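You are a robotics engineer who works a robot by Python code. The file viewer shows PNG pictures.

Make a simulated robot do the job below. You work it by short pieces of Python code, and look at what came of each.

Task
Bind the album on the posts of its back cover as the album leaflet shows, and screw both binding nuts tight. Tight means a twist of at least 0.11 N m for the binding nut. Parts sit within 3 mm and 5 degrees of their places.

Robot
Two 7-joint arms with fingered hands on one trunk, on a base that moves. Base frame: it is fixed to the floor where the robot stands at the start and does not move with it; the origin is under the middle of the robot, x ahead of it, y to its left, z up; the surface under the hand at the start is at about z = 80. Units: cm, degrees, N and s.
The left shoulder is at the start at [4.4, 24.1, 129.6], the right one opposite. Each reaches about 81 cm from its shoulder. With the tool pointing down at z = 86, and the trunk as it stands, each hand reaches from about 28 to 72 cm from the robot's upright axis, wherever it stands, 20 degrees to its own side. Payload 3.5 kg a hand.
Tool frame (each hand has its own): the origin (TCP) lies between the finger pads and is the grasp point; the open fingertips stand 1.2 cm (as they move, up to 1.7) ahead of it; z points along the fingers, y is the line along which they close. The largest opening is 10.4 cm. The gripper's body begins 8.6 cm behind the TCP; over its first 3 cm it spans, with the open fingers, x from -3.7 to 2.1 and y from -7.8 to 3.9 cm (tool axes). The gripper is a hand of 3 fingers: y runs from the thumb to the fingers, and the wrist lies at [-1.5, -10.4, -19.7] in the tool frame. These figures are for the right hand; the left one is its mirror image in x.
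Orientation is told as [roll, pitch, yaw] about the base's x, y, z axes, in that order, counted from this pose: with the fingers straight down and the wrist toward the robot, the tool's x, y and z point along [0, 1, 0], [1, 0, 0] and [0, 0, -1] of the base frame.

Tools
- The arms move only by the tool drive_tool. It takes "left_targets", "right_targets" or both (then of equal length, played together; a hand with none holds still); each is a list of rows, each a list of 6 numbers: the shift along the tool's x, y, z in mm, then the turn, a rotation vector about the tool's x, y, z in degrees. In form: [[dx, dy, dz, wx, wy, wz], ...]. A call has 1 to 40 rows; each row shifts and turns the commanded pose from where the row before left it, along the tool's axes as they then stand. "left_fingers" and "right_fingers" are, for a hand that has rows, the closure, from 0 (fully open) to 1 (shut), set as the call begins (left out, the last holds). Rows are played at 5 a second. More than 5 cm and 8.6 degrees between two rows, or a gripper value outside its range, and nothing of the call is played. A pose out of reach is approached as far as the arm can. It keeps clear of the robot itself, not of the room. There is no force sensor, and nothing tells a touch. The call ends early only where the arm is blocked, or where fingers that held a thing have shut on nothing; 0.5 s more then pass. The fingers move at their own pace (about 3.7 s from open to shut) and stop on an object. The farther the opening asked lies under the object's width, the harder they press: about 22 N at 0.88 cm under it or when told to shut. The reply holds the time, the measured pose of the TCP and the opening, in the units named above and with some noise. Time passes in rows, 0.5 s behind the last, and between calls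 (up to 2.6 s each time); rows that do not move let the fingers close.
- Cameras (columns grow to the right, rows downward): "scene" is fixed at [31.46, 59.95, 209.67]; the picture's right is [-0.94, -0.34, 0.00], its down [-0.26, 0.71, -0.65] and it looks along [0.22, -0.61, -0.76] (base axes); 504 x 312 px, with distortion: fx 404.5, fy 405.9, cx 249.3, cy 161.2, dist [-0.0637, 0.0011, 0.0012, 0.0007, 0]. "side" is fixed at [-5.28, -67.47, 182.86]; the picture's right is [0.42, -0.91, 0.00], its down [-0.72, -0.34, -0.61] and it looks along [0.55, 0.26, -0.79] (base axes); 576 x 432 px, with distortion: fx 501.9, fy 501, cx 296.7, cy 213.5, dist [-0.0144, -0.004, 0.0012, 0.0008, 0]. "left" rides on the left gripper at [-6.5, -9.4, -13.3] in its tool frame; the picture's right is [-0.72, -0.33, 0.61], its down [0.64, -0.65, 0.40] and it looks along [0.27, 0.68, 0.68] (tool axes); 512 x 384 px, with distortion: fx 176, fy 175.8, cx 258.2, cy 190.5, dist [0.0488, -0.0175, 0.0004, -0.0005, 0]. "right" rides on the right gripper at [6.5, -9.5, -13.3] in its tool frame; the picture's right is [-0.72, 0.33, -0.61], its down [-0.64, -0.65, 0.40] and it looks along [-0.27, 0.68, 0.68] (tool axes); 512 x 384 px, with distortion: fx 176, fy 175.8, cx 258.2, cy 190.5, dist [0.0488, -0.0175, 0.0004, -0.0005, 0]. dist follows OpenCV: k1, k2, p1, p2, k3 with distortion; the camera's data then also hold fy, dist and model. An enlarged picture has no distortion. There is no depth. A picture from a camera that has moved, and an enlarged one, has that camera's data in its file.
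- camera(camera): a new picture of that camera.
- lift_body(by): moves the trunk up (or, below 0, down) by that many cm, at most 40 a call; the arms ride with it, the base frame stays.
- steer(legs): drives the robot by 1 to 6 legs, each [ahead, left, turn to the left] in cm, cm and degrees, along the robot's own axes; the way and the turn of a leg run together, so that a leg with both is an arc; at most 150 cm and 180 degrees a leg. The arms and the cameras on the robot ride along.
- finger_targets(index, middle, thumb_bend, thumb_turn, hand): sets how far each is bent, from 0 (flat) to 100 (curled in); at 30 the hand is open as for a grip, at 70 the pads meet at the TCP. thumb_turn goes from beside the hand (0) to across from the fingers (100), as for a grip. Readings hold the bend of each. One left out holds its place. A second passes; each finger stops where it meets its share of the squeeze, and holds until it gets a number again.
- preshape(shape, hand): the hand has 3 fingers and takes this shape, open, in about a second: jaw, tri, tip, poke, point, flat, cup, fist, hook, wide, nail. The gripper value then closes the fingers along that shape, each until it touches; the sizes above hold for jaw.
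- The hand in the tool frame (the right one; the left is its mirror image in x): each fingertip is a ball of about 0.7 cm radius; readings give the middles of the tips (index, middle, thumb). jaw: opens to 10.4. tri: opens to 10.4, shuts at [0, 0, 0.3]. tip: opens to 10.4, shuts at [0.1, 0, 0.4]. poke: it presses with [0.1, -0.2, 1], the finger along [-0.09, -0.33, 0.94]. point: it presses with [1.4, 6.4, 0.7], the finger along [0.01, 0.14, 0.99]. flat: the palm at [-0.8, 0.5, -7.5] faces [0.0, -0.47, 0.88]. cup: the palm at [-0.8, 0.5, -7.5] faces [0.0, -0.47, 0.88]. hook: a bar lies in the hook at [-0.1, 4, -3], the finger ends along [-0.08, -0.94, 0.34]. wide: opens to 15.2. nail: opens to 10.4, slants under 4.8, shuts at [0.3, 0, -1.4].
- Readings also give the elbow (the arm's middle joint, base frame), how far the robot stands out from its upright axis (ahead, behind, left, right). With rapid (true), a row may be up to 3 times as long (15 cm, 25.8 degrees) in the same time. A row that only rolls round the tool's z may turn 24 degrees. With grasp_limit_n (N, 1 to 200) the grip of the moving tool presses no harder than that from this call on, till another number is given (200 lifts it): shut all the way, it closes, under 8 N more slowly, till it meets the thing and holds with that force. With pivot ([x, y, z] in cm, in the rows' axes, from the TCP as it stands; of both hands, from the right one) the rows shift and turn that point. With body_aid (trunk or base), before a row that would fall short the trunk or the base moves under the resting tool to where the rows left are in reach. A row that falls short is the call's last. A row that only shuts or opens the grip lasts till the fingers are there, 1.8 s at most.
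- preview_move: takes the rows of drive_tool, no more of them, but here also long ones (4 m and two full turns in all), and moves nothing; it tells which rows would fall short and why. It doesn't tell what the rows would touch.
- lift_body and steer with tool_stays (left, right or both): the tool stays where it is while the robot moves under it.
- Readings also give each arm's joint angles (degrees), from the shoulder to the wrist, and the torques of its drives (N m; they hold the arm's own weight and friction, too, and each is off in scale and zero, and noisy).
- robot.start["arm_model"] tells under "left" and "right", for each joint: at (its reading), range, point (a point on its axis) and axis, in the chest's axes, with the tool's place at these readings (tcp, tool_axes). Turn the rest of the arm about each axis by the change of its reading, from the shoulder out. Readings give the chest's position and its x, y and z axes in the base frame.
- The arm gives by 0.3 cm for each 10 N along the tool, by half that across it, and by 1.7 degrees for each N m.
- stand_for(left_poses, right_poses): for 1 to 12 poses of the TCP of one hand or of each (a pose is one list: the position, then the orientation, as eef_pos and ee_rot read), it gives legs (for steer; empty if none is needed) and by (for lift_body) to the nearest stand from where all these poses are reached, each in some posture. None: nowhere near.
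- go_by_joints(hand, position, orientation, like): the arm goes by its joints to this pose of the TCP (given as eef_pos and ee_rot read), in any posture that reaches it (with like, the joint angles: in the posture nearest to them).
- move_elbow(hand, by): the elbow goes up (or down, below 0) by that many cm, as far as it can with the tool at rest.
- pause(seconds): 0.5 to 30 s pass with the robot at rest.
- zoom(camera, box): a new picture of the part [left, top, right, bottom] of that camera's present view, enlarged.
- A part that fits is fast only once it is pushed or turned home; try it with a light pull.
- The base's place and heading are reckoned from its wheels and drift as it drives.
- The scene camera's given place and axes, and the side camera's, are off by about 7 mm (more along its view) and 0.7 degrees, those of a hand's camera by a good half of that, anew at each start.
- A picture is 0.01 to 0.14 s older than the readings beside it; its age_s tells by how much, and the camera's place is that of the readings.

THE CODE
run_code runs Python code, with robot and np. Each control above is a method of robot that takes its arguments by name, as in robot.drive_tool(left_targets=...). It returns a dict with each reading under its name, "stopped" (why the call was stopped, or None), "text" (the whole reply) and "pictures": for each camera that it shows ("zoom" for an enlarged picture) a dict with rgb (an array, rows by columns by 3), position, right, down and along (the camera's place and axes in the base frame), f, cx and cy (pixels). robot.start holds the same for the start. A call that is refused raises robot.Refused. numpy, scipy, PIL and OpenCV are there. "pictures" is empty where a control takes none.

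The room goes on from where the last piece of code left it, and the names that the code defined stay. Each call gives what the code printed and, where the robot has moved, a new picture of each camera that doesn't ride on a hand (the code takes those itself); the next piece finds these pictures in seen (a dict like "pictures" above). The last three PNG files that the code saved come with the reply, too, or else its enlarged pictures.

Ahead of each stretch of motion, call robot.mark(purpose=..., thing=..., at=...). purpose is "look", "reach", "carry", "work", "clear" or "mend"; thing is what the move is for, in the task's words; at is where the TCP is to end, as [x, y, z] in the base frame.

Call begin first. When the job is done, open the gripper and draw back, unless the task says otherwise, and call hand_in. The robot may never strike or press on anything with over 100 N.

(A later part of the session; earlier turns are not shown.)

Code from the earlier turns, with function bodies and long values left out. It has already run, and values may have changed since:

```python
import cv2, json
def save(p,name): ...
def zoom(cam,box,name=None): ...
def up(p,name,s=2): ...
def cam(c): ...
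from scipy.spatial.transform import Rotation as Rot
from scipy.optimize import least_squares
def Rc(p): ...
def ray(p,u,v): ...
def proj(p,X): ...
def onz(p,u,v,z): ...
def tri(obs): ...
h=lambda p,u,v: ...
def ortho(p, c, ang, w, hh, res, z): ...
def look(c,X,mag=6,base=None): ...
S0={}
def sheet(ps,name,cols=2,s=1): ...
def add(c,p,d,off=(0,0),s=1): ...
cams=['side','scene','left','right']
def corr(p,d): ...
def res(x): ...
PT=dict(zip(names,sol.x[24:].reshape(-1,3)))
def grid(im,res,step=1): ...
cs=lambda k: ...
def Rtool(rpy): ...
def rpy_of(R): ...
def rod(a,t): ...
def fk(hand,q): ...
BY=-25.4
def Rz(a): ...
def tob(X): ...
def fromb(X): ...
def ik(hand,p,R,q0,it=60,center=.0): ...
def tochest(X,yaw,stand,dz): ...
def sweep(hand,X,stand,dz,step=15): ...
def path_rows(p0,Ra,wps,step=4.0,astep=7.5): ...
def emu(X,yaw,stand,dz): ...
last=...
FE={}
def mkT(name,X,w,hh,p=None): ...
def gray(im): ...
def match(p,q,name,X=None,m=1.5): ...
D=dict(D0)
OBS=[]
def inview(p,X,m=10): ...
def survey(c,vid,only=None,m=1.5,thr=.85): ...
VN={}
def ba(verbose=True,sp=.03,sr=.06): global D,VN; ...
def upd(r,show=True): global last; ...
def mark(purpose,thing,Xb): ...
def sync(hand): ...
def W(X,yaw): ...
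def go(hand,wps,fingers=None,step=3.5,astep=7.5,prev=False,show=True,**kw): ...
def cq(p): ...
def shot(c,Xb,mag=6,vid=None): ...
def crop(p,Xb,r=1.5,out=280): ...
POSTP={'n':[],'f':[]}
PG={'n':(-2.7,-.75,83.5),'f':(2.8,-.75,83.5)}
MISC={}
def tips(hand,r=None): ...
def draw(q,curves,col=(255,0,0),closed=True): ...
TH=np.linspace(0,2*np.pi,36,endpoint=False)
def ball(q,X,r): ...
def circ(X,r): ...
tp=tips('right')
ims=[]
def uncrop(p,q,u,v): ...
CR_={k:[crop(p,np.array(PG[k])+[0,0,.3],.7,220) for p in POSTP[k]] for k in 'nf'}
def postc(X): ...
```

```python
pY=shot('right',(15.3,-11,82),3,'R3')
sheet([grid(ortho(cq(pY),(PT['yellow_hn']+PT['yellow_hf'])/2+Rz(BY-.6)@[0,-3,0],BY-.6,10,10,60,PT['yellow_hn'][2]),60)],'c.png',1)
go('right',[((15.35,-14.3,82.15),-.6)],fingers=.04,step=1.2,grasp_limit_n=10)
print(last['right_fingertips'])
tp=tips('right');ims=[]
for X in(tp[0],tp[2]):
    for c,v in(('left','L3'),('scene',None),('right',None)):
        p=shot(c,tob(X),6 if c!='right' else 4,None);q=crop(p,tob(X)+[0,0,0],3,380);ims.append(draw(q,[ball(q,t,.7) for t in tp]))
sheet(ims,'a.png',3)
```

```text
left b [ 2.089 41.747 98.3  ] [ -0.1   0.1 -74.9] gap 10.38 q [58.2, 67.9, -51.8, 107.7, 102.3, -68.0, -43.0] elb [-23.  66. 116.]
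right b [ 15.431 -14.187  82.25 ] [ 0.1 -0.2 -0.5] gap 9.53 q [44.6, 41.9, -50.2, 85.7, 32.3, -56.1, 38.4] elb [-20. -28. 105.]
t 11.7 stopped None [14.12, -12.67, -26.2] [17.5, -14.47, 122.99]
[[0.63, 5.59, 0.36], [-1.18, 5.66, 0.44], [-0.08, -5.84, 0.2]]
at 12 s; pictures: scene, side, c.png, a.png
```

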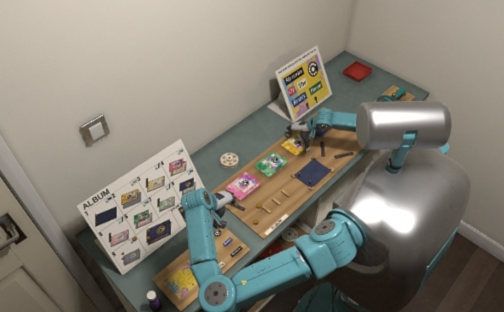

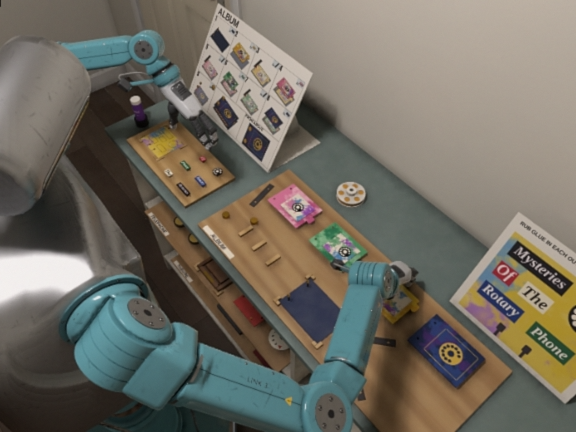

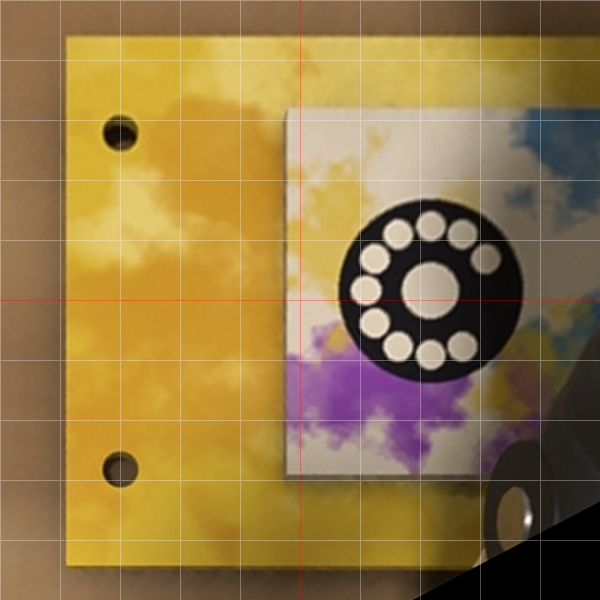

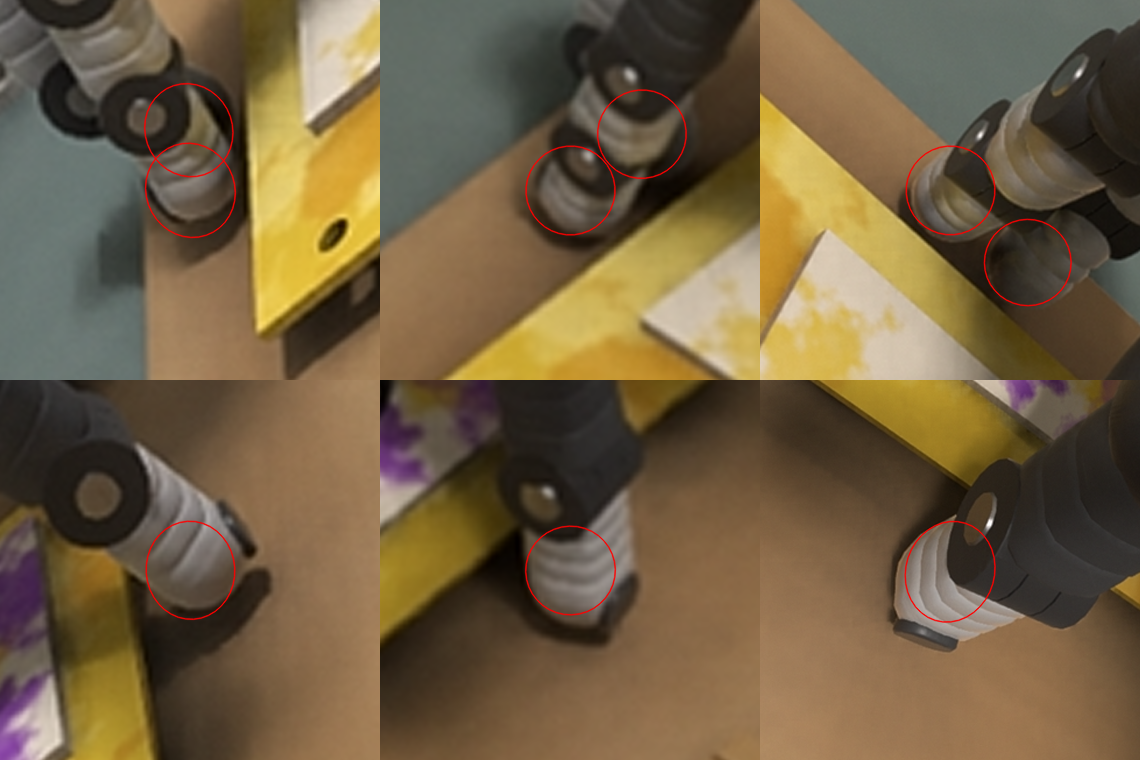

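```python
def grip(hand,val,n=1,**kw):
    r=upd(robot.drive_tool(**{hand+'_targets':[[0]*6]*n,hand+'_fingers':float(val)},**kw));print(r[hand+'_fingertips'],r[hand+'_bend']);return r
grip('right',1,grasp_limit_n=10)
def tipsheet(hand,name='a.png',cs_=('left','scene','right')):
    tp=tips(hand);ims=[]
    for X in(tp[0],tp[2]):
        for c in cs_:
            p=shot(c,tob(X),6 if c!=hand else 4,None);q=crop(p,tob(X),3,380);ims.append(draw(q,[ball(q,t,.7) for t in tp]))
    sheet(ims,name,3)
tipsheet('right')
```

```text
left b [ 2.063 41.779 98.31 ] [ -0.1   0.  -74.9] gap 10.38 q [58.2, 67.9, -51.8, 107.7, 102.3, -68.0, -43.0] elb [-23.  66. 116.]
right b [ 15.68  -14.223  82.59 ] [ 0.2 -0.4 -0.7] gap 7.75 q [44.9, 42.0, -50.1, 85.9, 32.6, -56.4, 38.4] elb [-20. -28. 105.]
t 13.2 stopped None [14.12, -12.67, -26.2] [17.48, -14.42, 123.0]
[[0.61, 4.57, 0.46], [-1.11, 4.8, 0.38], [0.06, -4.23, 0.35]] [40.0, 39.0, 41.0, 99.0]
at 13 s; pictures: scene, side, a.png
```

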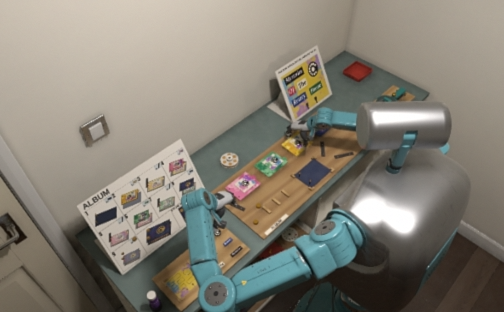

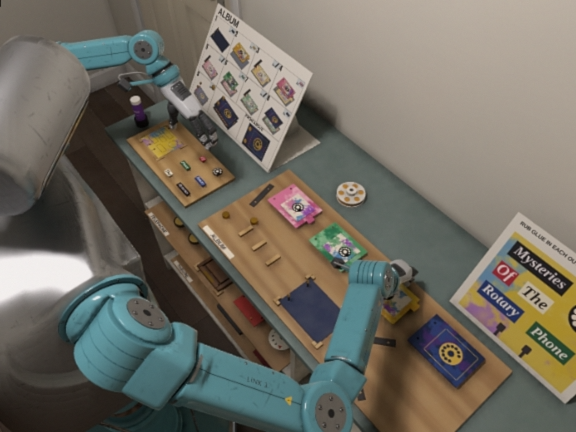

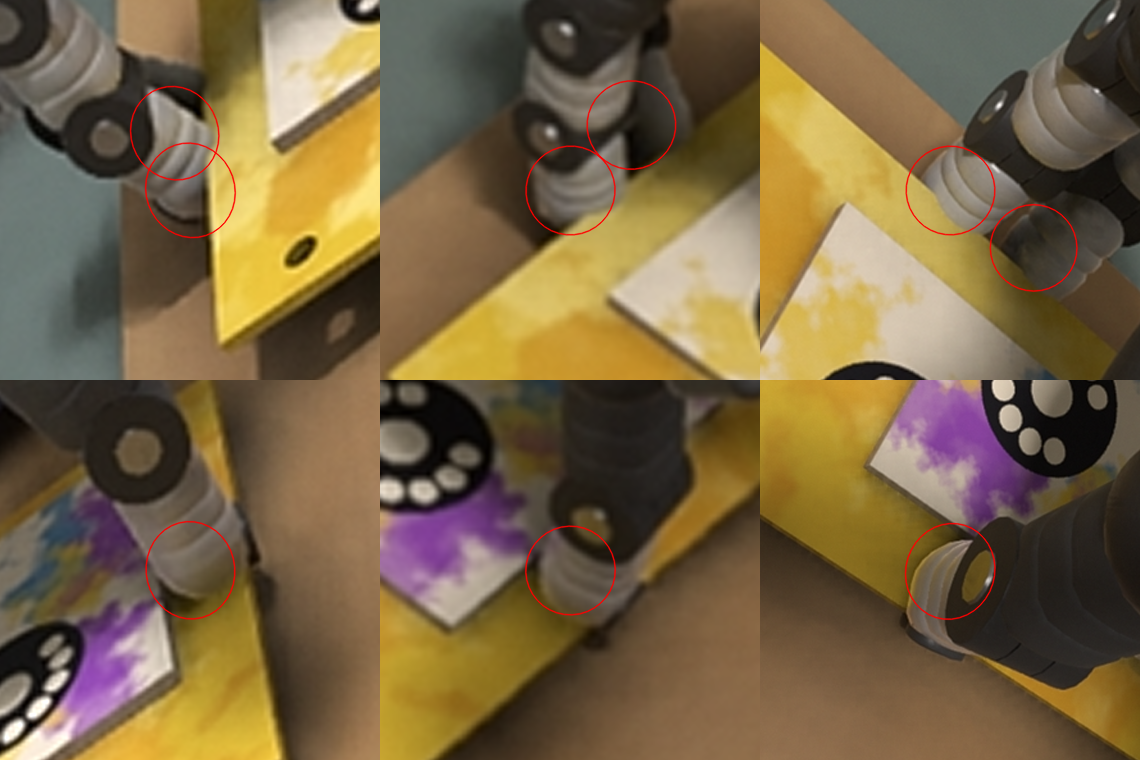

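```python
Xp=(15.3,-13,82)
ps=[shot('right',Xp,2.2),shot('left',Xp),shot('scene',Xp),shot('side',Xp)]
sheet([ps[0],crop(ps[1],Xp,8,512),crop(ps[2],Xp,9,512),ps[3]],'a.png')
print(last['right_joint torques'])
```

```text
[9.21, 3.44, 2.39, 1.54, 0.14, -0.08, -0.06]
at 13 s; pictures: a.png
```

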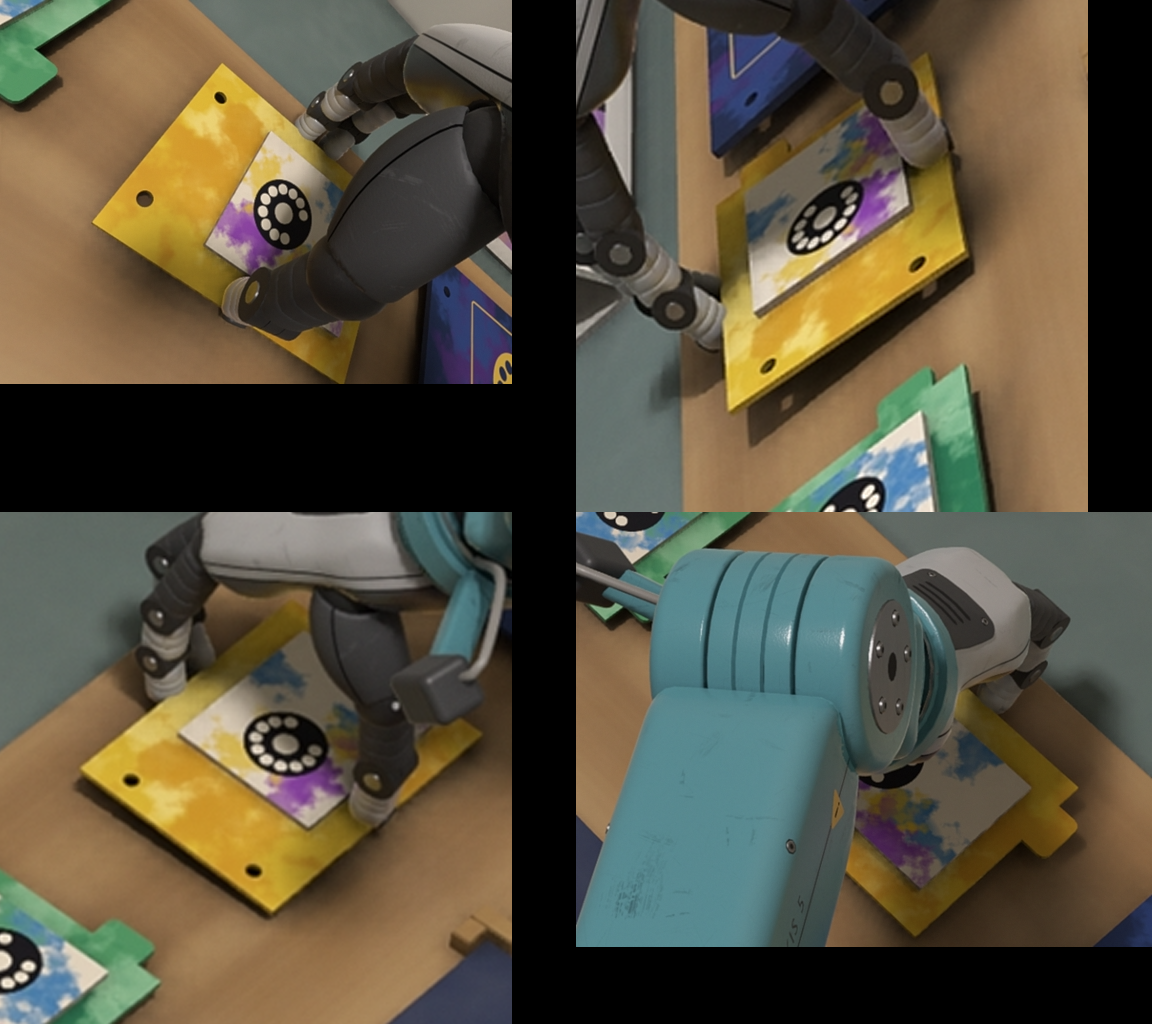

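```python
from scipy.ndimage import map_coordinates, gaussian_filter1d
def seg(a,b,n):
    a,b=np.array(a,float),np.array(b,float);t=np.linspace(0,1,n)[:,None];return a+(b-a)*t,np.tile((b-a)/np.linalg.norm(b-a),(n,1))
def ring(c,r,n=24):
    t=np.linspace(0,2*np.pi,n,endpoint=False);return np.array(c)+r*np.c_[np.cos(t),np.sin(t),0*t],np.c_[-np.sin(t),np.cos(t),0*t]
def cat(*L): return np.concatenate([l[0] for l in L]),np.concatenate([l[1] for l in L])
def poseb(x): return fromb(x[:3]),Rz(BY)@Rot.from_euler('xyz',x[3:6],degrees=True).as_matrix()
def edge_search(q,P,T,rng):
    a=proj(q,P);t=proj(q,P+.01*T)-a;t/=np.linalg.norm(t,axis=1)[:,None]+1e-9;n=np.c_[-t[:,1],t[:,0]]
    s=np.arange(-rng-3,rng+3.01,.25);im=np.sqrt(np.asarray(q['rgb']).astype(np.float32))*16
    pr=0
    for o in(-1,0,1):
        xy=a[:,None]+n[:,None]*s[None,:,None]+t[:,None]*o
        pr=pr+np.stack([map_coordinates(im[...,k],[xy[...,1],xy[...,0]],order=1,mode='nearest') for k in range(3)],-1)/3
    g=np.linalg.norm(gaussian_filter1d(pr,3,axis=1,order=1),axis=2)*4
    w=g*np.exp(-.5*(s/(rng*.9))**2)*(np.abs(s)<=rng);pk=(g>=np.roll(g,1,1))&(g>=np.roll(g,-1,1));i=np.argmax(w*pk,1).clip(1,len(s)-2);k=np.arange(len(i))
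    off=s[i]+.25*.5*(g[k,i-1]-g[k,i+1])/(g[k,i-1]-2*g[k,i]+g[k,i+1]-1e-9)
    H,W_=im.shape[:2];ok=(g[k,i]>2.5)&(np.abs(off)<=rng)&(a[:,0]>4)&(a[:,0]<W_-4)&(a[:,1]>4)&(a[:,1]<H-4)
    return a+n*off[:,None],n,ok
def fit(model,x0,qs,prior,rngs=(8,5,3,2,2)):
    x=np.array(x0,float);x0=x.copy();prior=np.array(prior,float)
    ms=model if isinstance(model,list) else [model]*len(qs)
    def wp(x,m):
        t,R=poseb(x);P,T=m(x) if callable(m) else m;return P@R.T+t,T@R.T
    for rng in rngs:
        E=[edge_search(q,*wp(x,m),rng) for q,m in zip(qs,ms)]
        def f(x): return np.concatenate([(((proj(q,wp(x,m)[0])-e)*n).sum(1))[ok] for q,m,(e,n,ok) in zip(qs,ms,E)]+[np.repeat((x-x0)/prior/5,25)])
        s=least_squares(f,x,loss='cauchy',f_scale=max(.4,rng/5));x=s.x
    return x,float(np.median(np.abs(s.fun[:-25*len(x)]))),[round(e[2].mean(),2) for e in E]
def dots(q,model,x,s=1,col=(255,0,0)):
    t,R=poseb(x);P=(model(x) if callable(model) else model)[0]@R.T+t;im=np.ascontiguousarray(q['rgb']).astype(np.uint8).copy()
    for u,v in proj(q,P):cv2.circle(im,(int(round(u*16)),int(round(v*16))),14,col,-1,cv2.LINE_AA,4)
    o=dict(q);o['rgb']=im;return o
HOLES=cat(ring((-2.8,0,0),.3),ring((2.8,0,0),.3))
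PAGE=cat(HOLES,seg((-4.2,.9,0),(4.2,.9,0),24),seg((4.4,.7,0),(4.4,-3.3,0),14),seg((-4.4,.7,0),(-4.4,-3,0),14))
qa=[cq(ps[0]),crop(ps[1],Xp,8,512),crop(ps[2],Xp,9,512)]
hn,e1=tri([(qa[0],145,199),(qa[1],917-576,264),(qa[2],253,871-512)]);hf,e2=tri([(qa[0],220.5,97.5),(qa[1],768-576,366),(qa[2],131,780-512)]);dl,e3=tri([(qa[0],284.5,214),(qa[1],824-576,215),(qa[2],286,743-512)])
print(tob(hn),tob(hf),tob(dl),e1,e2,e3)
def totool(hand,X,r=None):
    r=r or last;return (np.array(X)-r[hand+'_eef_pos'])@Rtool(r[hand+'_ee_rot'])
for n,L in dict(thumbIP=[(0,253,294),(1,889-576,93),(2,371,781-512)],idxDIP=[(0,315,110),(1,674-576,310),(2,151,663-512)],idxPIP=[(0,349,81),(1,621-576,254),(2,152,617-512)]).items():
    X,e=tri([(qa[i],u,v) for i,u,v in L]);print(n,totool('right',X),e)
print(last['right_fingertips'],tob(tips('right')))
```

```text
[12.337 -9.382 81.815] [17.914 -9.329 82.357] [ 15.07  -14.406  82.486] [0.047 0.054 0.091] [0.052 0.033 0.075] [0.069 0.031 0.096]
thumbIP [ 0.736 -4.997 -1.914] [0.099 0.048 0.118]
idxDIP [ 1.083  4.625 -1.091] [0.139 0.157 0.145]
idxPIP [ 1.395  4.454 -3.695] [0.117 0.125 0.214]
[[0.61, 4.57, 0.46], [-1.11, 4.8, 0.38], [0.06, -4.23, 0.35]] [[ 20.261 -13.668  82.164]
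 [ 20.469 -15.391  82.24 ]
 [ 11.454 -14.11   82.211]]
at 13 s; pictures: none, as the robot has not moved
```

```python
import inspect
ZP=[('lab_m',80.63,.03)]
def ba(verbose=True,sp=.03,sr=.06):
    global D,VN
    ns=sorted({o[0] for o in OBS});vs=sorted({o[2] for o in OBS if o[1] in('left','right')})
    ni=np.array([ns.index(o[0]) for o in OBS]);ci=np.array([cams.index(o[1]) for o in OBS]);vi=np.array([vs.index(o[2]) if o[2] in vs else len(vs) for o in OBS])
    e0=np.array([o[2] in('L0','R0') for o in OBS])
    Pp=np.array([o[3]['position'] for o in OBS]);RR=np.array([Rc(o[3]) for o in OBS])
    F=np.array([o[3]['f'] for o in OBS]);N=np.array([[(o[4]-o[3]['cx'])/o[3]['f'],(o[5]-o[3]['cy'])/o[3]['f']] for o in OBS])
    Xi=np.array([FE[n]['X'] if n in FE else PT[n] for n in ns])
    dist=np.linalg.norm(Xi[ni]-Pp,axis=1)
    sg=np.sqrt(.25**2+(np.array([.012 if('_h' in o[0] or 'nut' in o[0]) else .005 for o in OBS])*F/dist)**2)
    groups=[[i for i,n in enumerate(ns) if n[:4] in('pink','gree','yell') and '_h' in n],[i for i,n in enumerate(ns) if n[:4] in('pink','gree','yell') and '_D' in n],[i for i,n in enumerate(ns) if n[:5]=='cover'],[i for i,n in enumerate(ns) if n[:3]=='lab'],[i for i,n in enumerate(ns) if n[:4]=='post']]
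    nv=len(vs)
    def f(x,full=False):
        d=x[:24].reshape(4,6);dr=x[24:27];v=np.r_[x[27:27+6*nv].reshape(-1,6),np.zeros((1,6))];X=x[27+6*nv:].reshape(-1,3)
        Xw=X[ni].copy();Xw[e0]=Xw[e0]@Rz(dr[2]).T+[dr[0],dr[1],0]
        dd=d[ci]+v[vi]
        c=np.einsum('ni,nij->nj',Xw-Pp,RR)-dd[:,:3];c=Rot.from_rotvec(np.radians(dd[:,3:])).inv().apply(c)
        e=(c[:,:2]/c[:,2:]-N)*F[:,None]
        if full:return e
        r=[(e/sg[:,None]).ravel(),(d/np.array([[.6,.6,.9,.55,.55,.55]]*2+[[.25,.25,.35,.28,.28,.28]]*2)).ravel(),dr/[.3,.3,.6],(v[:-1]/[sp,sp,sp,sr,sr,sr]).ravel()]
        for g in groups:
            if g:r.append((X[g,2]-X[g,2].mean())/.01)
        r.append(np.repeat([(X[ns.index(n),2]-z)/s/3 for n,z,s in ZP],9))
        return np.concatenate(r)
    x0=np.r_[np.array([D[c] for c in cams]).ravel(),np.zeros(3+6*nv),Xi.ravel()]
    s=least_squares(f,x0,loss='soft_l1',f_scale=2)
    C=np.linalg.inv(s.jac.T@s.jac);sd=np.sqrt(np.diag(C))
    D=dict(zip(cams,s.x[:24].reshape(4,6)));VN=dict(zip(vs,s.x[27:27+6*nv].reshape(-1,6)))
    for n,X in zip(ns,s.x[27+6*nv:].reshape(-1,3)):
        PT[n]=X
        if n in FE:FE[n]['X']=X
    e=f(s.x,True)
    if verbose:
        for i,c in enumerate(cams):print(c,D[c],'sd',sd[6*i:6*i+6])
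        print('drift',s.x[24:27],'rms px',np.sqrt((e**2).mean()),'pt sd',sd[-3:])
        print('view noise max',np.abs(np.array(list(VN.values()))).max(0),'last',OBS[-1][2],VN.get(OBS[-1][2]))
        print([(o[0],o[2],ee.round(1)) for o,ee,g in zip(OBS,e,sg) if np.abs(ee).max()>3*g])
        print('posts',tob(PT['post_n']),tob(PT['post_f']),'label',tob(PT['lab_m']))
for n in FE:
    if n.startswith('yellow'):FE[n]['gone']=True
ba()
print(tob(PT['yellow_hn']),tob(PT['yellow_hf']))
mark('mend','yellow page',(15.2,-14.3,81.75))
grip('right',0)
def bench_pose(hn,hf):
    a,b=tob(hn),tob(hf);d=b-a;return np.r_[(a+b)/2,0,0,np.degrees(np.arctan2(d[1],d[0]))]
x0=bench_pose(PT['yellow_hn'],PT['yellow_hf'])-[.2,.1,0,0,0,-.6]
qs=[cq(shot('right',x0[:3]+[0,-1.5,0],3.5)),cq(shot('left',x0[:3])),cq(shot('scene',x0[:3]))]
x,e,ok=fit(PAGE,x0,qs,[1,1,1,5,5,5]);print(x,e,ok)
sheet([dots(q,PAGE,x) for q in qs],'a.png')
```

```text
side [-1.243  0.698 -0.588  0.273  0.945  0.301] sd [0.173 0.115 0.132 0.054 0.069 0.079]
scene [-1.549  0.068 -0.633  0.893  0.575  0.897] sd [0.219 0.2   0.197 0.072 0.08  0.082]
left [ 0.123 -0.143  0.104  0.272 -0.182 -0.603] sd [0.039 0.067 0.069 0.069 0.061 0.073]
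right [-0.265  0.339  0.459  0.354 -0.084  0.028] sd [0.076 0.062 0.075 0.074 0.057 0.07 ]
drift [-0.096 -0.352  0.941] rms px 0.1256538621395779 pt sd [0.077 0.065 0.037]
view noise max [0.065 0.052 0.067 0.07  0.089 0.062] last R3 [-0.025 -0.     0.005  0.033 -0.017 -0.056]
[]
posts [-2.659 -0.641 83.603] [ 2.95  -0.703 83.606] label [-5.571 23.05  80.636]
[12.508 -9.246 81.622] [18.117 -9.307 81.616]
left b [ 2.067 41.77  98.32 ] [ -0.1   0.  -74.9] gap 10.38 q [58.2, 67.9, -51.7, 107.8, 102.3, -68.0, -43.0] elb [-23.  66. 116.]
right b [ 15.474 -14.232  82.09 ] [ 0.1 -0.1 -0.7] gap 10.4 q [44.7, 41.9, -50.2, 85.6, 32.5, -56.2, 38.3] elb [-20. -27. 105.]
t 15.1 stopped None [14.12, -12.67, -26.2] [17.5, -14.47, 122.99]
[[0.66, 5.77, 0.26], [-1.08, 5.92, 0.34], [0.04, -6.06, 0.12]] [30.0, 30.0, 30.0, 97.0]
[15.153 -9.253 81.481  0.019 -0.799  0.277] 0.34824555284140474 [np.float64(1.0), np.float64(0.89), np.float64(0.94)]
at 15 s; pictures: scene, side, a.png
```

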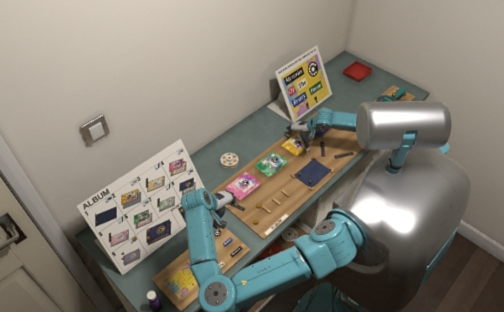

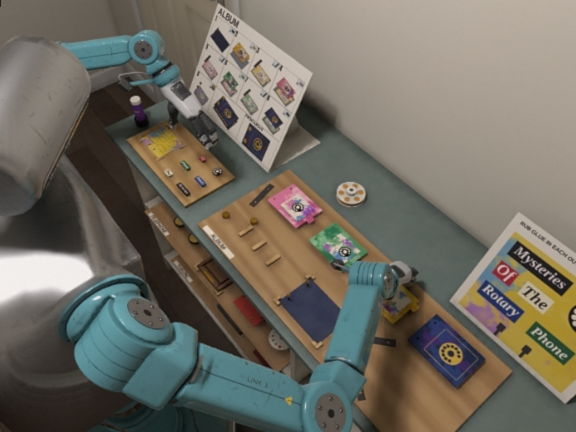

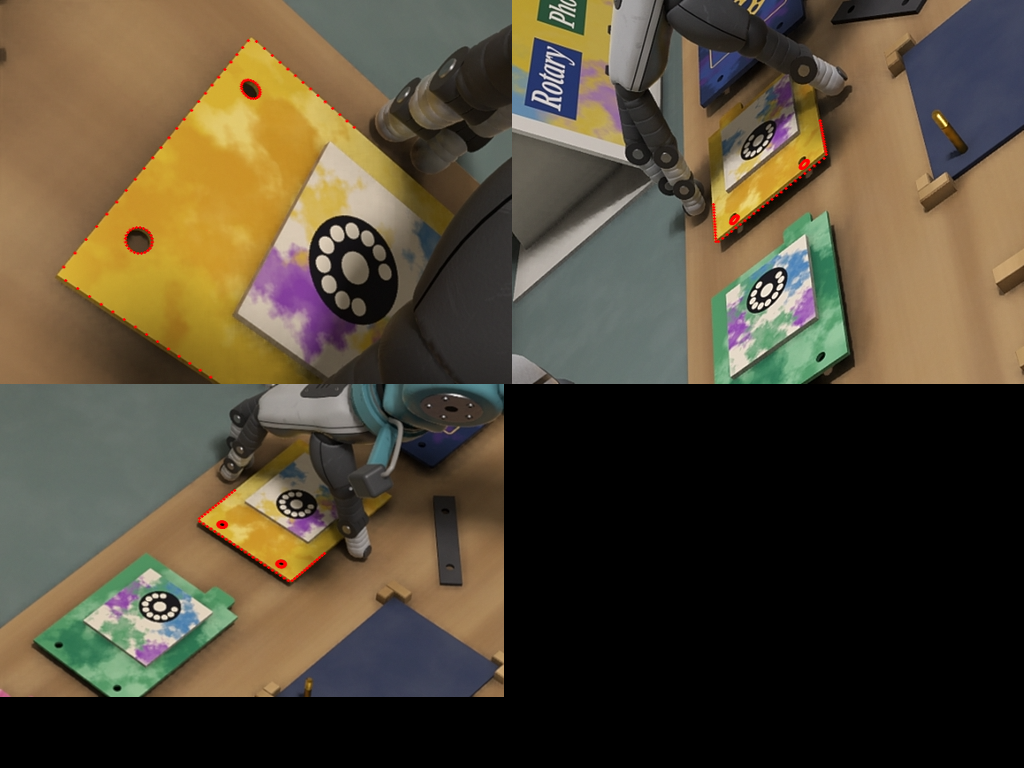

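```python
go('right',[((15.15,-14.3,81.72),[0,-1,.2])])
print(tob(tips('right')),last['right_joint torques'])
grip('right',1,grasp_limit_n=7)
print(tob(tips('right')),last['right_joint torques'])
tipsheet('right')
```

```text
left b [ 2.062 41.734 98.43 ] [ -0.1   0.  -74.9] gap 10.38 q [58.2, 67.9, -51.7, 107.8, 102.3, -68.0, -43.0] elb [-23.  66. 116.]
right b [ 15.183 -14.249  81.95 ] [-0.2 -1.2  0.2] gap 10.4 q [43.5, 42.4, -50.2, 86.3, 31.4, -54.4, 38.5] elb [-21. -28. 105.]
t 15.8 stopped None [14.12, -12.67, -26.2] [17.48, -14.45, 123.0]
[[ 20.955 -13.57   81.809]
 [ 21.226 -15.339  81.61 ]
 [  9.127 -14.23   81.703]] [11.18, 4.02, 3.94, 2.7, -0.1, 0.2, 0.05]
left b [ 2.048 41.739 98.43 ] [ -0.1   0.  -74.9] gap 10.38 q [58.2, 67.9, -51.7, 107.8, 102.3, -68.0, -43.0] elb [-23.  66. 116.]
right b [ 15.169 -14.311  81.97 ] [-0.1 -0.9  0.3] gap 8.26 q [43.8, 42.4, -50.3, 86.2, 31.7, -54.8, 38.3] elb [-20. -28. 105.]
t 17.9 stopped None [14.12, -12.67, -26.2] [17.47, -14.44, 122.99]
[[0.6, 4.82, 0.36], [-1.13, 4.92, 0.44], [0.05, -5.03, 0.27]] [38.0, 38.0, 38.0, 98.0]
[[ 19.991 -13.687  81.685]
 [ 20.101 -15.416  81.609]
 [ 10.143 -14.288  81.621]] [10.37, 4.1, 3.81, 2.67, -0.08, 0.33, 0.09]
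at 18 s; pictures: scene, side, a.png
```

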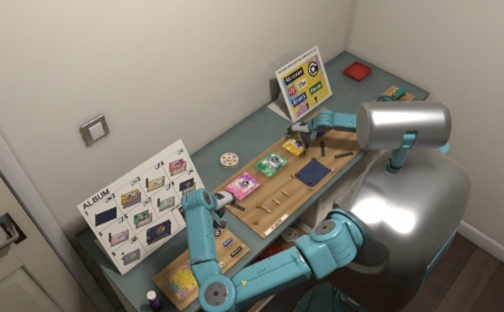

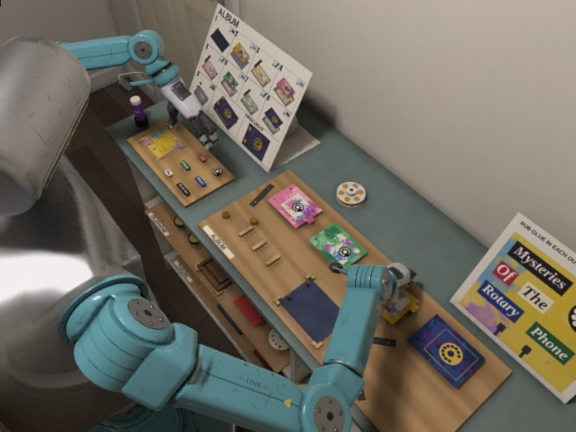

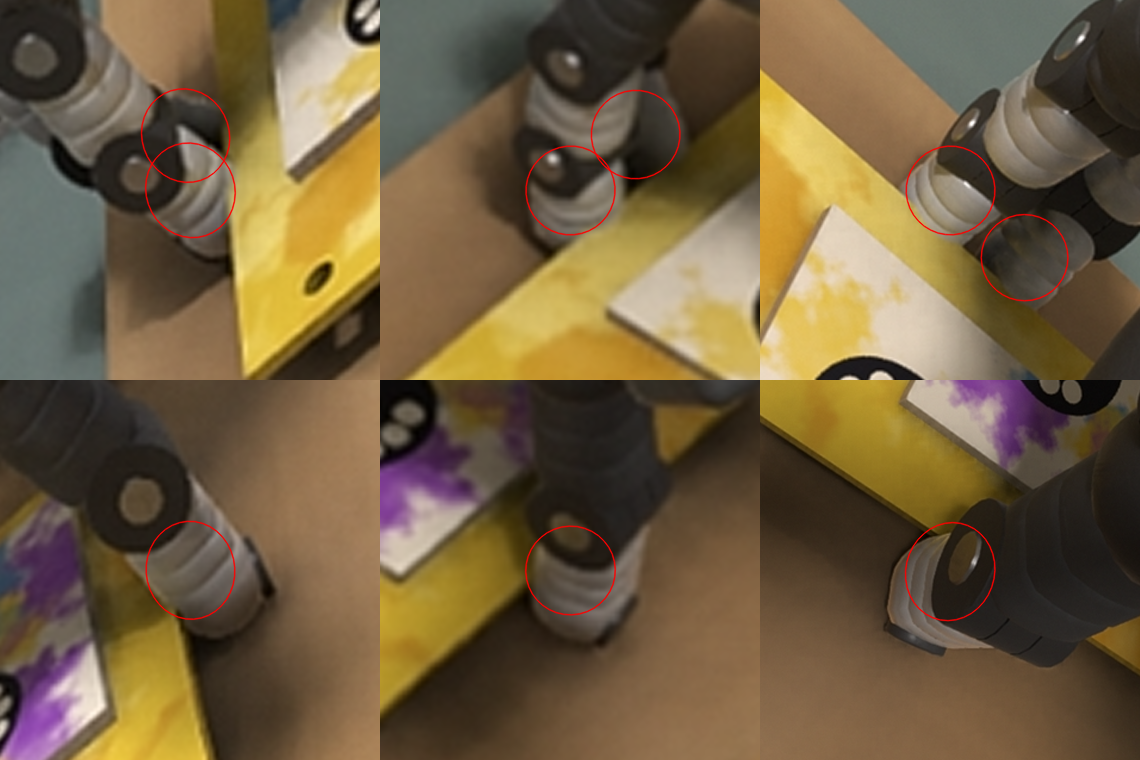

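```python
ZP=[('lab_m',80.88,.05)]
survey('right','R4',m=.7);survey('left','L4',m=.7);ba()
x0=np.array([15.15,-9.25,81.87,0,0,.27])
qs=[cq(shot('right',x0[:3]+[0,-1.5,0],3.5,'R4')),cq(shot('left',x0[:3],6,'L4')),cq(shot('scene',x0[:3]))]
x,e,ok=fit([PAGE,HOLES,HOLES],x0,qs,[1,1,1,5,5,5]);print(x,e,ok)
x1,e,ok=fit([PAGE],x0,qs[:1],[1,1,1,5,5,5]);print(x1,e,ok)
def crop2(q,Xb,r,out):
    X=fromb(Xb);u,v=proj(q,X)[0];s=out/2/(r*q['f']/((X-q['position'])@q['along']))
    M=np.array([[s,0,out/2-s*u],[0,s,out/2-s*v]])
    o=dict(q);o['rgb']=cv2.warpAffine(np.asarray(q['rgb']).astype(np.uint8),M,(out,out),flags=cv2.INTER_CUBIC);o['f']=q['f']*s;o['cx']=s*q['cx']+M[0,2];o['cy']=s*q['cy']+M[1,2];return o
sheet([dots(qs[0],PAGE,x)]+[dots(crop2(q,x[:3]+[0,-3,0],7,512),PAGE,x) for q in qs[1:]],'a.png')
tipsheet('right','b.png')
```

```text
right R4 [('green_D', 0.99), ('cover_D', 0.96), ('cover_a', 0.99), ('cover_b', 0.99), ('cover_c', 0.99), ('cover_d', 0.99)]
left L4 [('green_D', 0.98), ('cover_a', 0.86), ('cover_c', 0.88), ('cover_d', 0.88), ('lab_m', 0.97), ('lab_l', 1.0), ('lab_r', 1.0), ('pink_hn', 0.98), ('pink_hf', 0.98), ('green_hn', 0.99), ('green_hf', 0.98)]
side [-1.32   0.508 -0.733  0.275  0.975  0.343] sd [0.165 0.115 0.121 0.052 0.065 0.075]
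scene [-1.684 -0.077 -0.81   0.895  0.606  0.939] sd [0.212 0.194 0.184 0.069 0.077 0.078]
left [-0.078 -0.215 -0.032  0.32  -0.164 -0.551] sd [0.044 0.065 0.067 0.063 0.055 0.069]
right [-0.172  0.185  0.272  0.332 -0.072  0.083] sd [0.071 0.06  0.073 0.071 0.052 0.066]
drift [-0.133 -0.329  0.928] rms px 0.12677909249930164 pt sd [0.072 0.061 0.052]
view noise max [0.069 0.053 0.067 0.066 0.092 0.077] last L4 [-0.022 -0.053  0.028  0.053  0.008  0.039]
[]
posts [-2.645 -0.577 83.851] [ 2.963 -0.643 83.855] label [-5.534 23.116 80.884]
[15.182 -9.261 81.408 -0.078 -1.041  1.152] 0.514937852789278 [np.float64(0.67), np.float64(0.85), np.float64(0.48)]
[14.902 -9.231 82.1   -3.695  6.66   0.809] 0.1687077642175998 [np.float64(0.62)]
at 18 s; pictures: a.png, b.png
```

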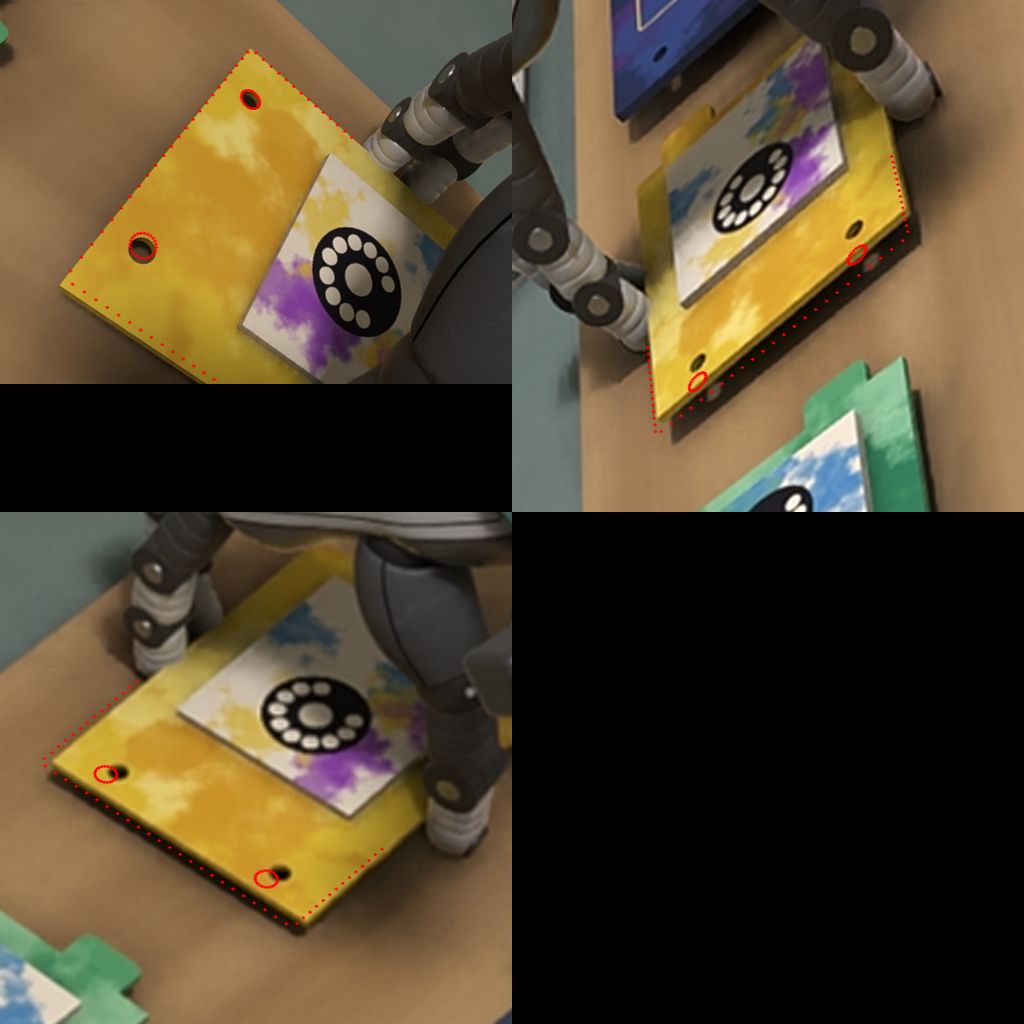

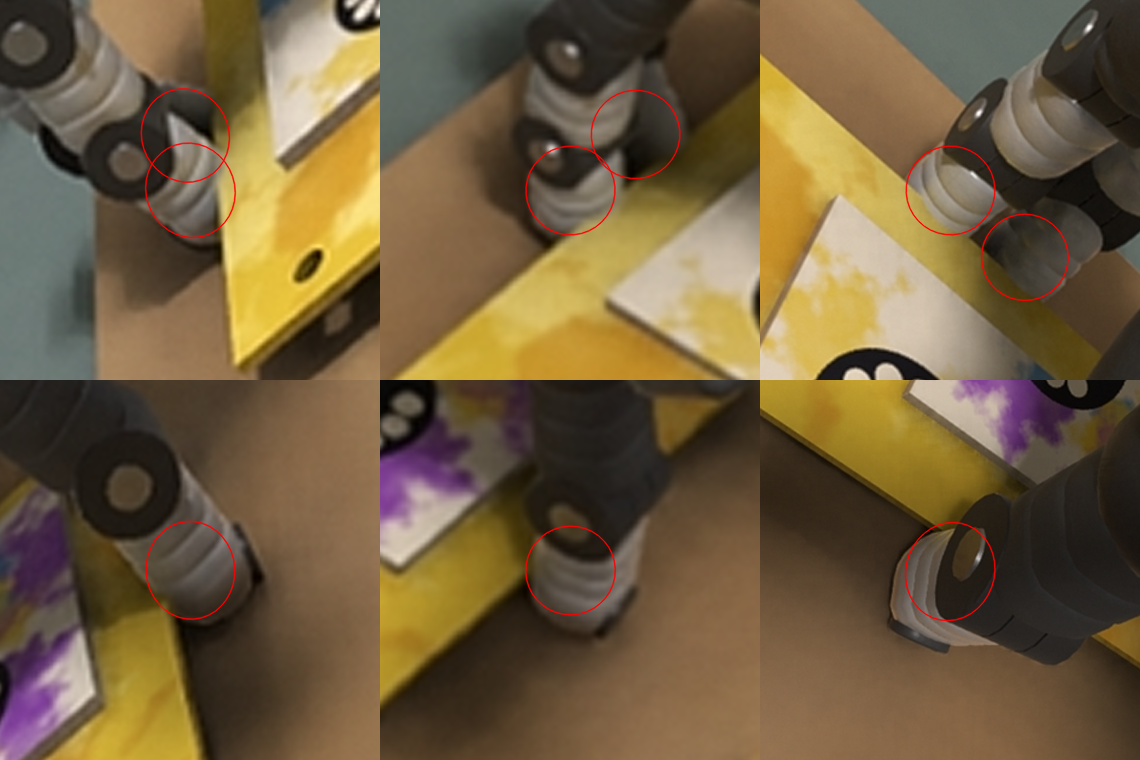

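```python
def rect(q,x,c,w,hh,res=40):
    t,R=poseb(x);Wd,H=int(round(w*res)),int(round(hh*res));uu,vv=np.meshgrid(np.arange(Wd),np.arange(H))
    L=np.stack([c[0]+(H/2-vv)/res,c[1]+(Wd/2-uu)/res,c[2]+0*uu],-1).reshape(-1,3)
    uv=proj(q,L@R.T+t).reshape(H,Wd,2).astype(np.float32)
    return cv2.remap(np.asarray(q['rgb']).astype(np.uint8),uv[...,0],uv[...,1],cv2.INTER_CUBIC)
def hp(im):
    im=np.log(np.asarray(im).astype(np.float32)+25);return cv2.GaussianBlur(im,(0,0),1.5)
PARTS={};X0P={}
for k in('yellow','pink','green','cover'):
    x0=bench_pose(PT[k+'_hn'],PT[k+'_hf']);q=corr(S0['side',k],D['side'])
    if k=='cover':
        zc_=PT['cover_D'][2];x0=bench_pose(onz(q,676.5-576,587.5-435,zc_),onz(q,780-576,496-435,zc_))
    X0P[k]=x0;t,R=poseb(x0);dl=(PT[k+'_D']-t)@R;print(k,x0,dl)
    if k!='cover':
        cs_=[(dl,3,3)]+[((a,b,dl[2]),1.8,1.8) for a in(-1.8,0,1.8) for b in(-4.2,-6.2,-8.4)]+[((a,b,0),1.8,1.6) for a,b in((0,-.2),(-2.8,-1.4),(2.8,-1.4),(-1,-1.4),(1,-1.4))]
    else:
        cs_=[(dl,3,3)]+[(dl+[a,b,0],1.8,1.8) for a,b in((1.6,0),(-1.6,0),(0,1.6),(0,-1.6))]+[((PT['cover_'+s]-t)@R,1.4,1.4) for s in 'abcd']+[((a,b,0),1.8,1.6) for a,b in((0,-.2),(-1,-1.2),(1,-1.2))]
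    PARTS[k]=[(np.array(c,float),w,hh,hp(rect(q,x0,c,w,hh))) for c,w,hh in cs_]
def texobs(k,x,q,m,thr=.8):
    out=[];t,R=poseb(x)
    for c,w,hh,T in PARTS[k]:
        if not inview(q,R@c+t,12):continue
        im=hp(rect(q,x,c,w+2*m,hh+2*m));s=cv2.matchTemplate(im,T,cv2.TM_CCOEFF_NORMED);_,mx,_,(u,v)=cv2.minMaxLoc(s)
        if mx<thr or not(0<u<s.shape[1]-1 and 0<v<s.shape[0]-1):continue
        du=.5*(s[v,u-1]-s[v,u+1])/(s[v,u-1]-2*s[v,u]+s[v,u+1]);dv=.5*(s[v-1,u]-s[v+1,u])/(s[v-1,u]-2*s[v,u]+s[v+1,u])
        ou=(u+du+T.shape[1]/2-im.shape[1]/2)/40;ov=(v+dv+T.shape[0]/2-im.shape[0]/2)/40
        out.append((c,proj(q,R@(c+[-ov,-ou,0])+t)[0]))
    return out
def partfit(k,x0,qs,models,ms=(1,.4,.25),rngs=(4,3,2)):
    x=np.array(x0,float);xs=x.copy()
    def wp(x,m):
        t,R=poseb(x);return m[0]@R.T+t,m[1]@R.T
    def ft(x):
        t,R=poseb(x);return [(proj(q,np.array([o[0] for o in ob])@R.T+t)-np.array([o[1] for o in ob])).ravel() for q,ob in zip(qs,O) if ob]+[(x-xs)/[3,3,3,20,20,20]]
    for m in ms:
        O=[texobs(k,x,q,m) for q in qs]
        x=least_squares(lambda x:np.concatenate(ft(x)),x,loss='soft_l1',f_scale=.5).x
    xt=x.copy()
    for rng in rngs:
        E=[(q,m,*edge_search(q,*wp(x,m),rng)) for q,m in zip(qs,models) if m is not None]
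        s=least_squares(lambda x:np.concatenate(ft(x)+[.6*(((proj(q,wp(x,m)[0])-e)*n).sum(1))[ok] for q,m,e,n,ok in E]),x,loss='cauchy',f_scale=.5);x=s.x
    print(k,'tex',xt,'fin',x,'n',[len(o) for o in O],'med',round(float(np.median(np.abs(s.fun))),2),[round(float(e[4].mean()),2) for e in E])
    return x
x=partfit('yellow',[15.15,-9.25,81.87,0,0,.27],qs,[PAGE,None,HOLES])
x1=partfit('yellow',x,qs[:1],[PAGE])
x2=partfit('yellow',x,qs[1:],[None,HOLES])
sheet([dots(qs[0],PAGE,x)]+[dots(crop2(q,x[:3]+[0,-3,0],7,512),PAGE,x) for q in qs[1:]],'a.png')
t,R=poseb(x);print((tips('right')-t)@R)
```

```text
yellow [15.316 -9.227 81.867  0.     0.    -0.672] [ 0.013 -5.055  0.287]
pink [15.991 24.209 81.862  0.     0.    -0.615] [ 0.006 -6.237  0.293]
green [15.781  7.683 81.861  0.     0.    -0.73 ] [ 0.008 -7.415  0.293]
cover [ 15.205 -25.842  81.964   0.      0.     -0.844] [ 0.031 -6.771  0.   ]
yellow tex [14.767 -9.24  81.919 -0.223  0.776  1.064] fin [14.76  -9.242 81.922 -0.174  0.644  1.154] n [10, 14, 11] med 0.11 [0.98, 0.96]
yellow tex [14.748 -9.235 81.948 -0.033  0.887  1.176] fin [14.756 -9.241 81.929 -0.13   0.673  1.172] n [10] med 0.05 [0.98]
yellow tex [14.77  -9.243 81.91  -0.293  0.652  1.013] fin [14.767 -9.242 81.913 -0.262  0.736  1.042] n [14, 11] med 0.2 [0.96]
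[[ 5.143 -4.549 -0.193]
 [ 5.219 -6.28  -0.273]
 [-4.713 -4.951 -0.369]]
at 18 s; pictures: a.png
```

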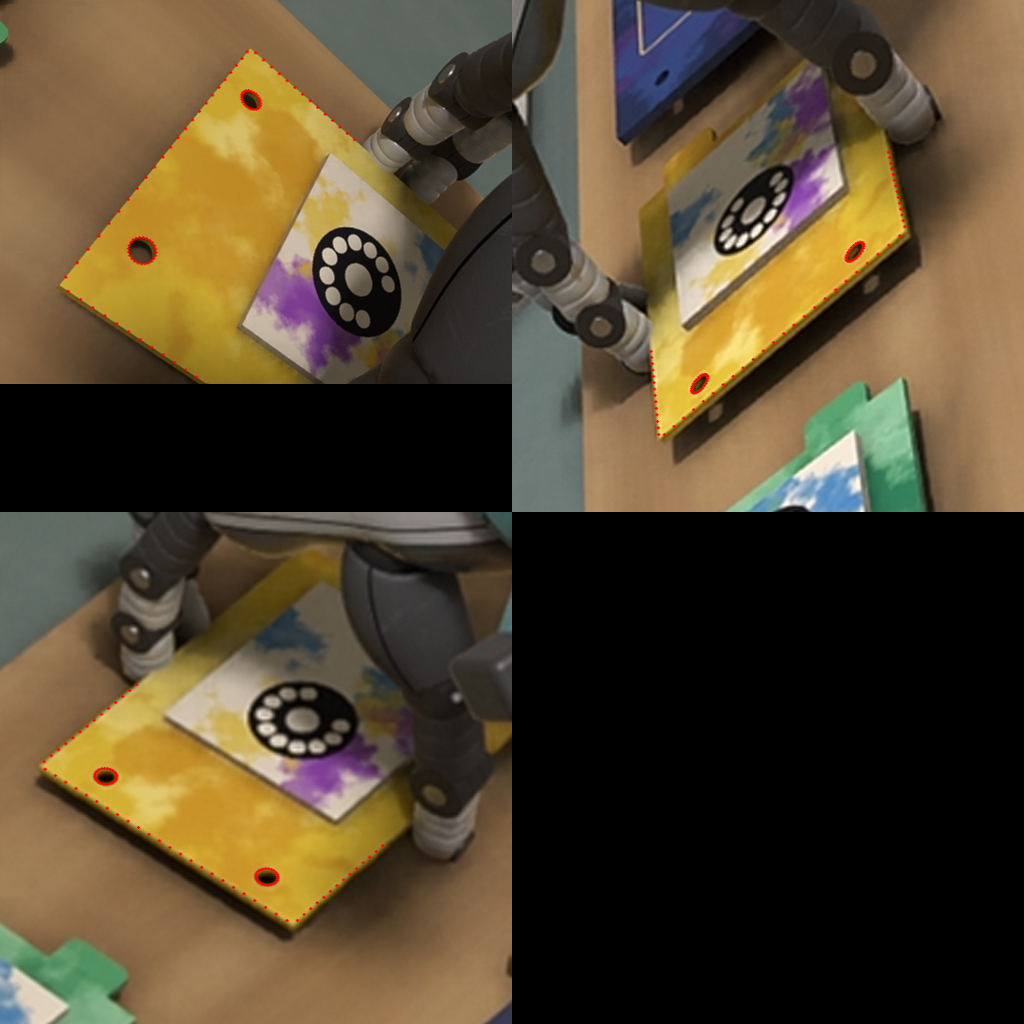

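```python
def moved(pose,xa,xb):
    ta,Ra=poseb(xa);tb,Rb=poseb(xb);M=Rb@Ra.T;p=M@(pose[0]-ta)+tb;R=M@pose[1]
    return tob(p),list(rpy_of(Rz(-BY)@R))
def meas(hand): return np.array(last[hand+'_eef_pos']),Rtool(last[hand+'_ee_rot'])
def goal(z):
    g=bench_pose(PT['post_n'],PT['post_f']);g[2]=z;return g
def vreg(c,vid):
    # register one hand-camera view on the still marks, all else fixed
    n0=len(OBS);survey(c,vid,m=.6);ob=OBS[n0:]
    def f(d): return np.concatenate([(proj(corr(o[3],D[c]+d),PT[o[0]])[0]-o[4:6])/.4 for o in ob]+[d/[.04,.04,.04,.06,.06,.06]])
    VN[vid]=least_squares(f,np.zeros(6),loss='soft_l1').x;print('  view',VN[vid])
LV='L4'
def seepage(k,x0,model=None,rv=None,name='a.png'):
    model=model or PAGE;x0=np.array(x0,float)
    qs=[cq(shot('right',x0[:3]+[0,-1.5,0],3.5,rv)),cq(shot('left',x0[:3],6,LV)),cq(shot('scene',x0[:3]+[0,-3,0]))]
    x=partfit(k,x0,qs,[model,None,HOLES]);x1=partfit(k,x,qs[:1],[model],ms=(.3,.25));x2=partfit(k,x,qs[1:],[None,HOLES],ms=(.3,.25))
    pc=postc(PT['post_n'])[:2]+postc(PT['post_f'])[:2]
    t,R=poseb(x)
    hs=[draw(crop(shot('right',tob(R@[s,0,0]+t),6,rv),tob(R@[s,0,0]+t),1,384),pc,(0,255,0)) for s in(-2.8,2.8)]
    sheet([crop2(qs[0],x[:3]+[0,-1.5,0],5,384)]+[crop2(q,x[:3]+[0,-3,-1],7.5,384) for q in qs[1:]]+hs+[crop(shot('side',x[:3]),x[:3],7,384)],name,3)
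    return x,x1,x2
mark('carry','yellow page',(0.4,-5.7,82.6))
up1=x.copy();up1[2]+=1.5;up2=x.copy();up2[2]=85.4;up2[0]-=2;up2[1]+=1
mp=meas('right');g=goal(84.7);g1=goal(85.4);g1[:2]+=[1.5,-.8]
go('right',[(*moved(mp,x,up1),.8),(*moved(mp,x,up2),1.6),(*moved(mp,x,g1),2.8),(*moved(mp,x,g),1)])
x,x1,x2=seepage('yellow',g);print(g)
```

```text
left b [ 2.075 41.73  98.42 ] [ -0.1   0.  -74.9] gap 10.38 q [58.2, 67.9, -51.7, 107.8, 102.3, -68.0, -43.0] elb [-23.  66. 116.]
right b [ 0.466 -5.496 84.79 ] [ 0.1 -1.4 -1.5] gap 8.51 q [30.2, 48.1, -53.8, 125.7, 13.0, -77.9, 63.8] elb [-26. -30. 103.]
t 20.7 stopped None [14.12, -12.67, -26.2] [17.49, -14.46, 123.0]
yellow tex [ 0.401 -0.549 84.967  1.335  0.041 -1.141] fin [ 0.389 -0.545 84.973  1.393 -0.199 -1.014] n [11, 15, 12] med 0.18 [1.0, 0.98]
yellow tex [ 0.349 -0.529 85.046  1.433  0.337 -0.987] fin [ 0.356 -0.539 85.025  1.368  0.098 -0.962] n [11] med 0.12 [1.0]
yellow tex [ 0.386 -0.52  84.969  1.331  0.07  -1.16 ] fin [ 0.389 -0.52  84.973  1.378  0.132 -1.194] n [15, 12] med 0.31 [0.98]
[ 0.159 -0.61  84.7    0.     0.    -0.679]
at 21 s; pictures: scene, side, a.png
```

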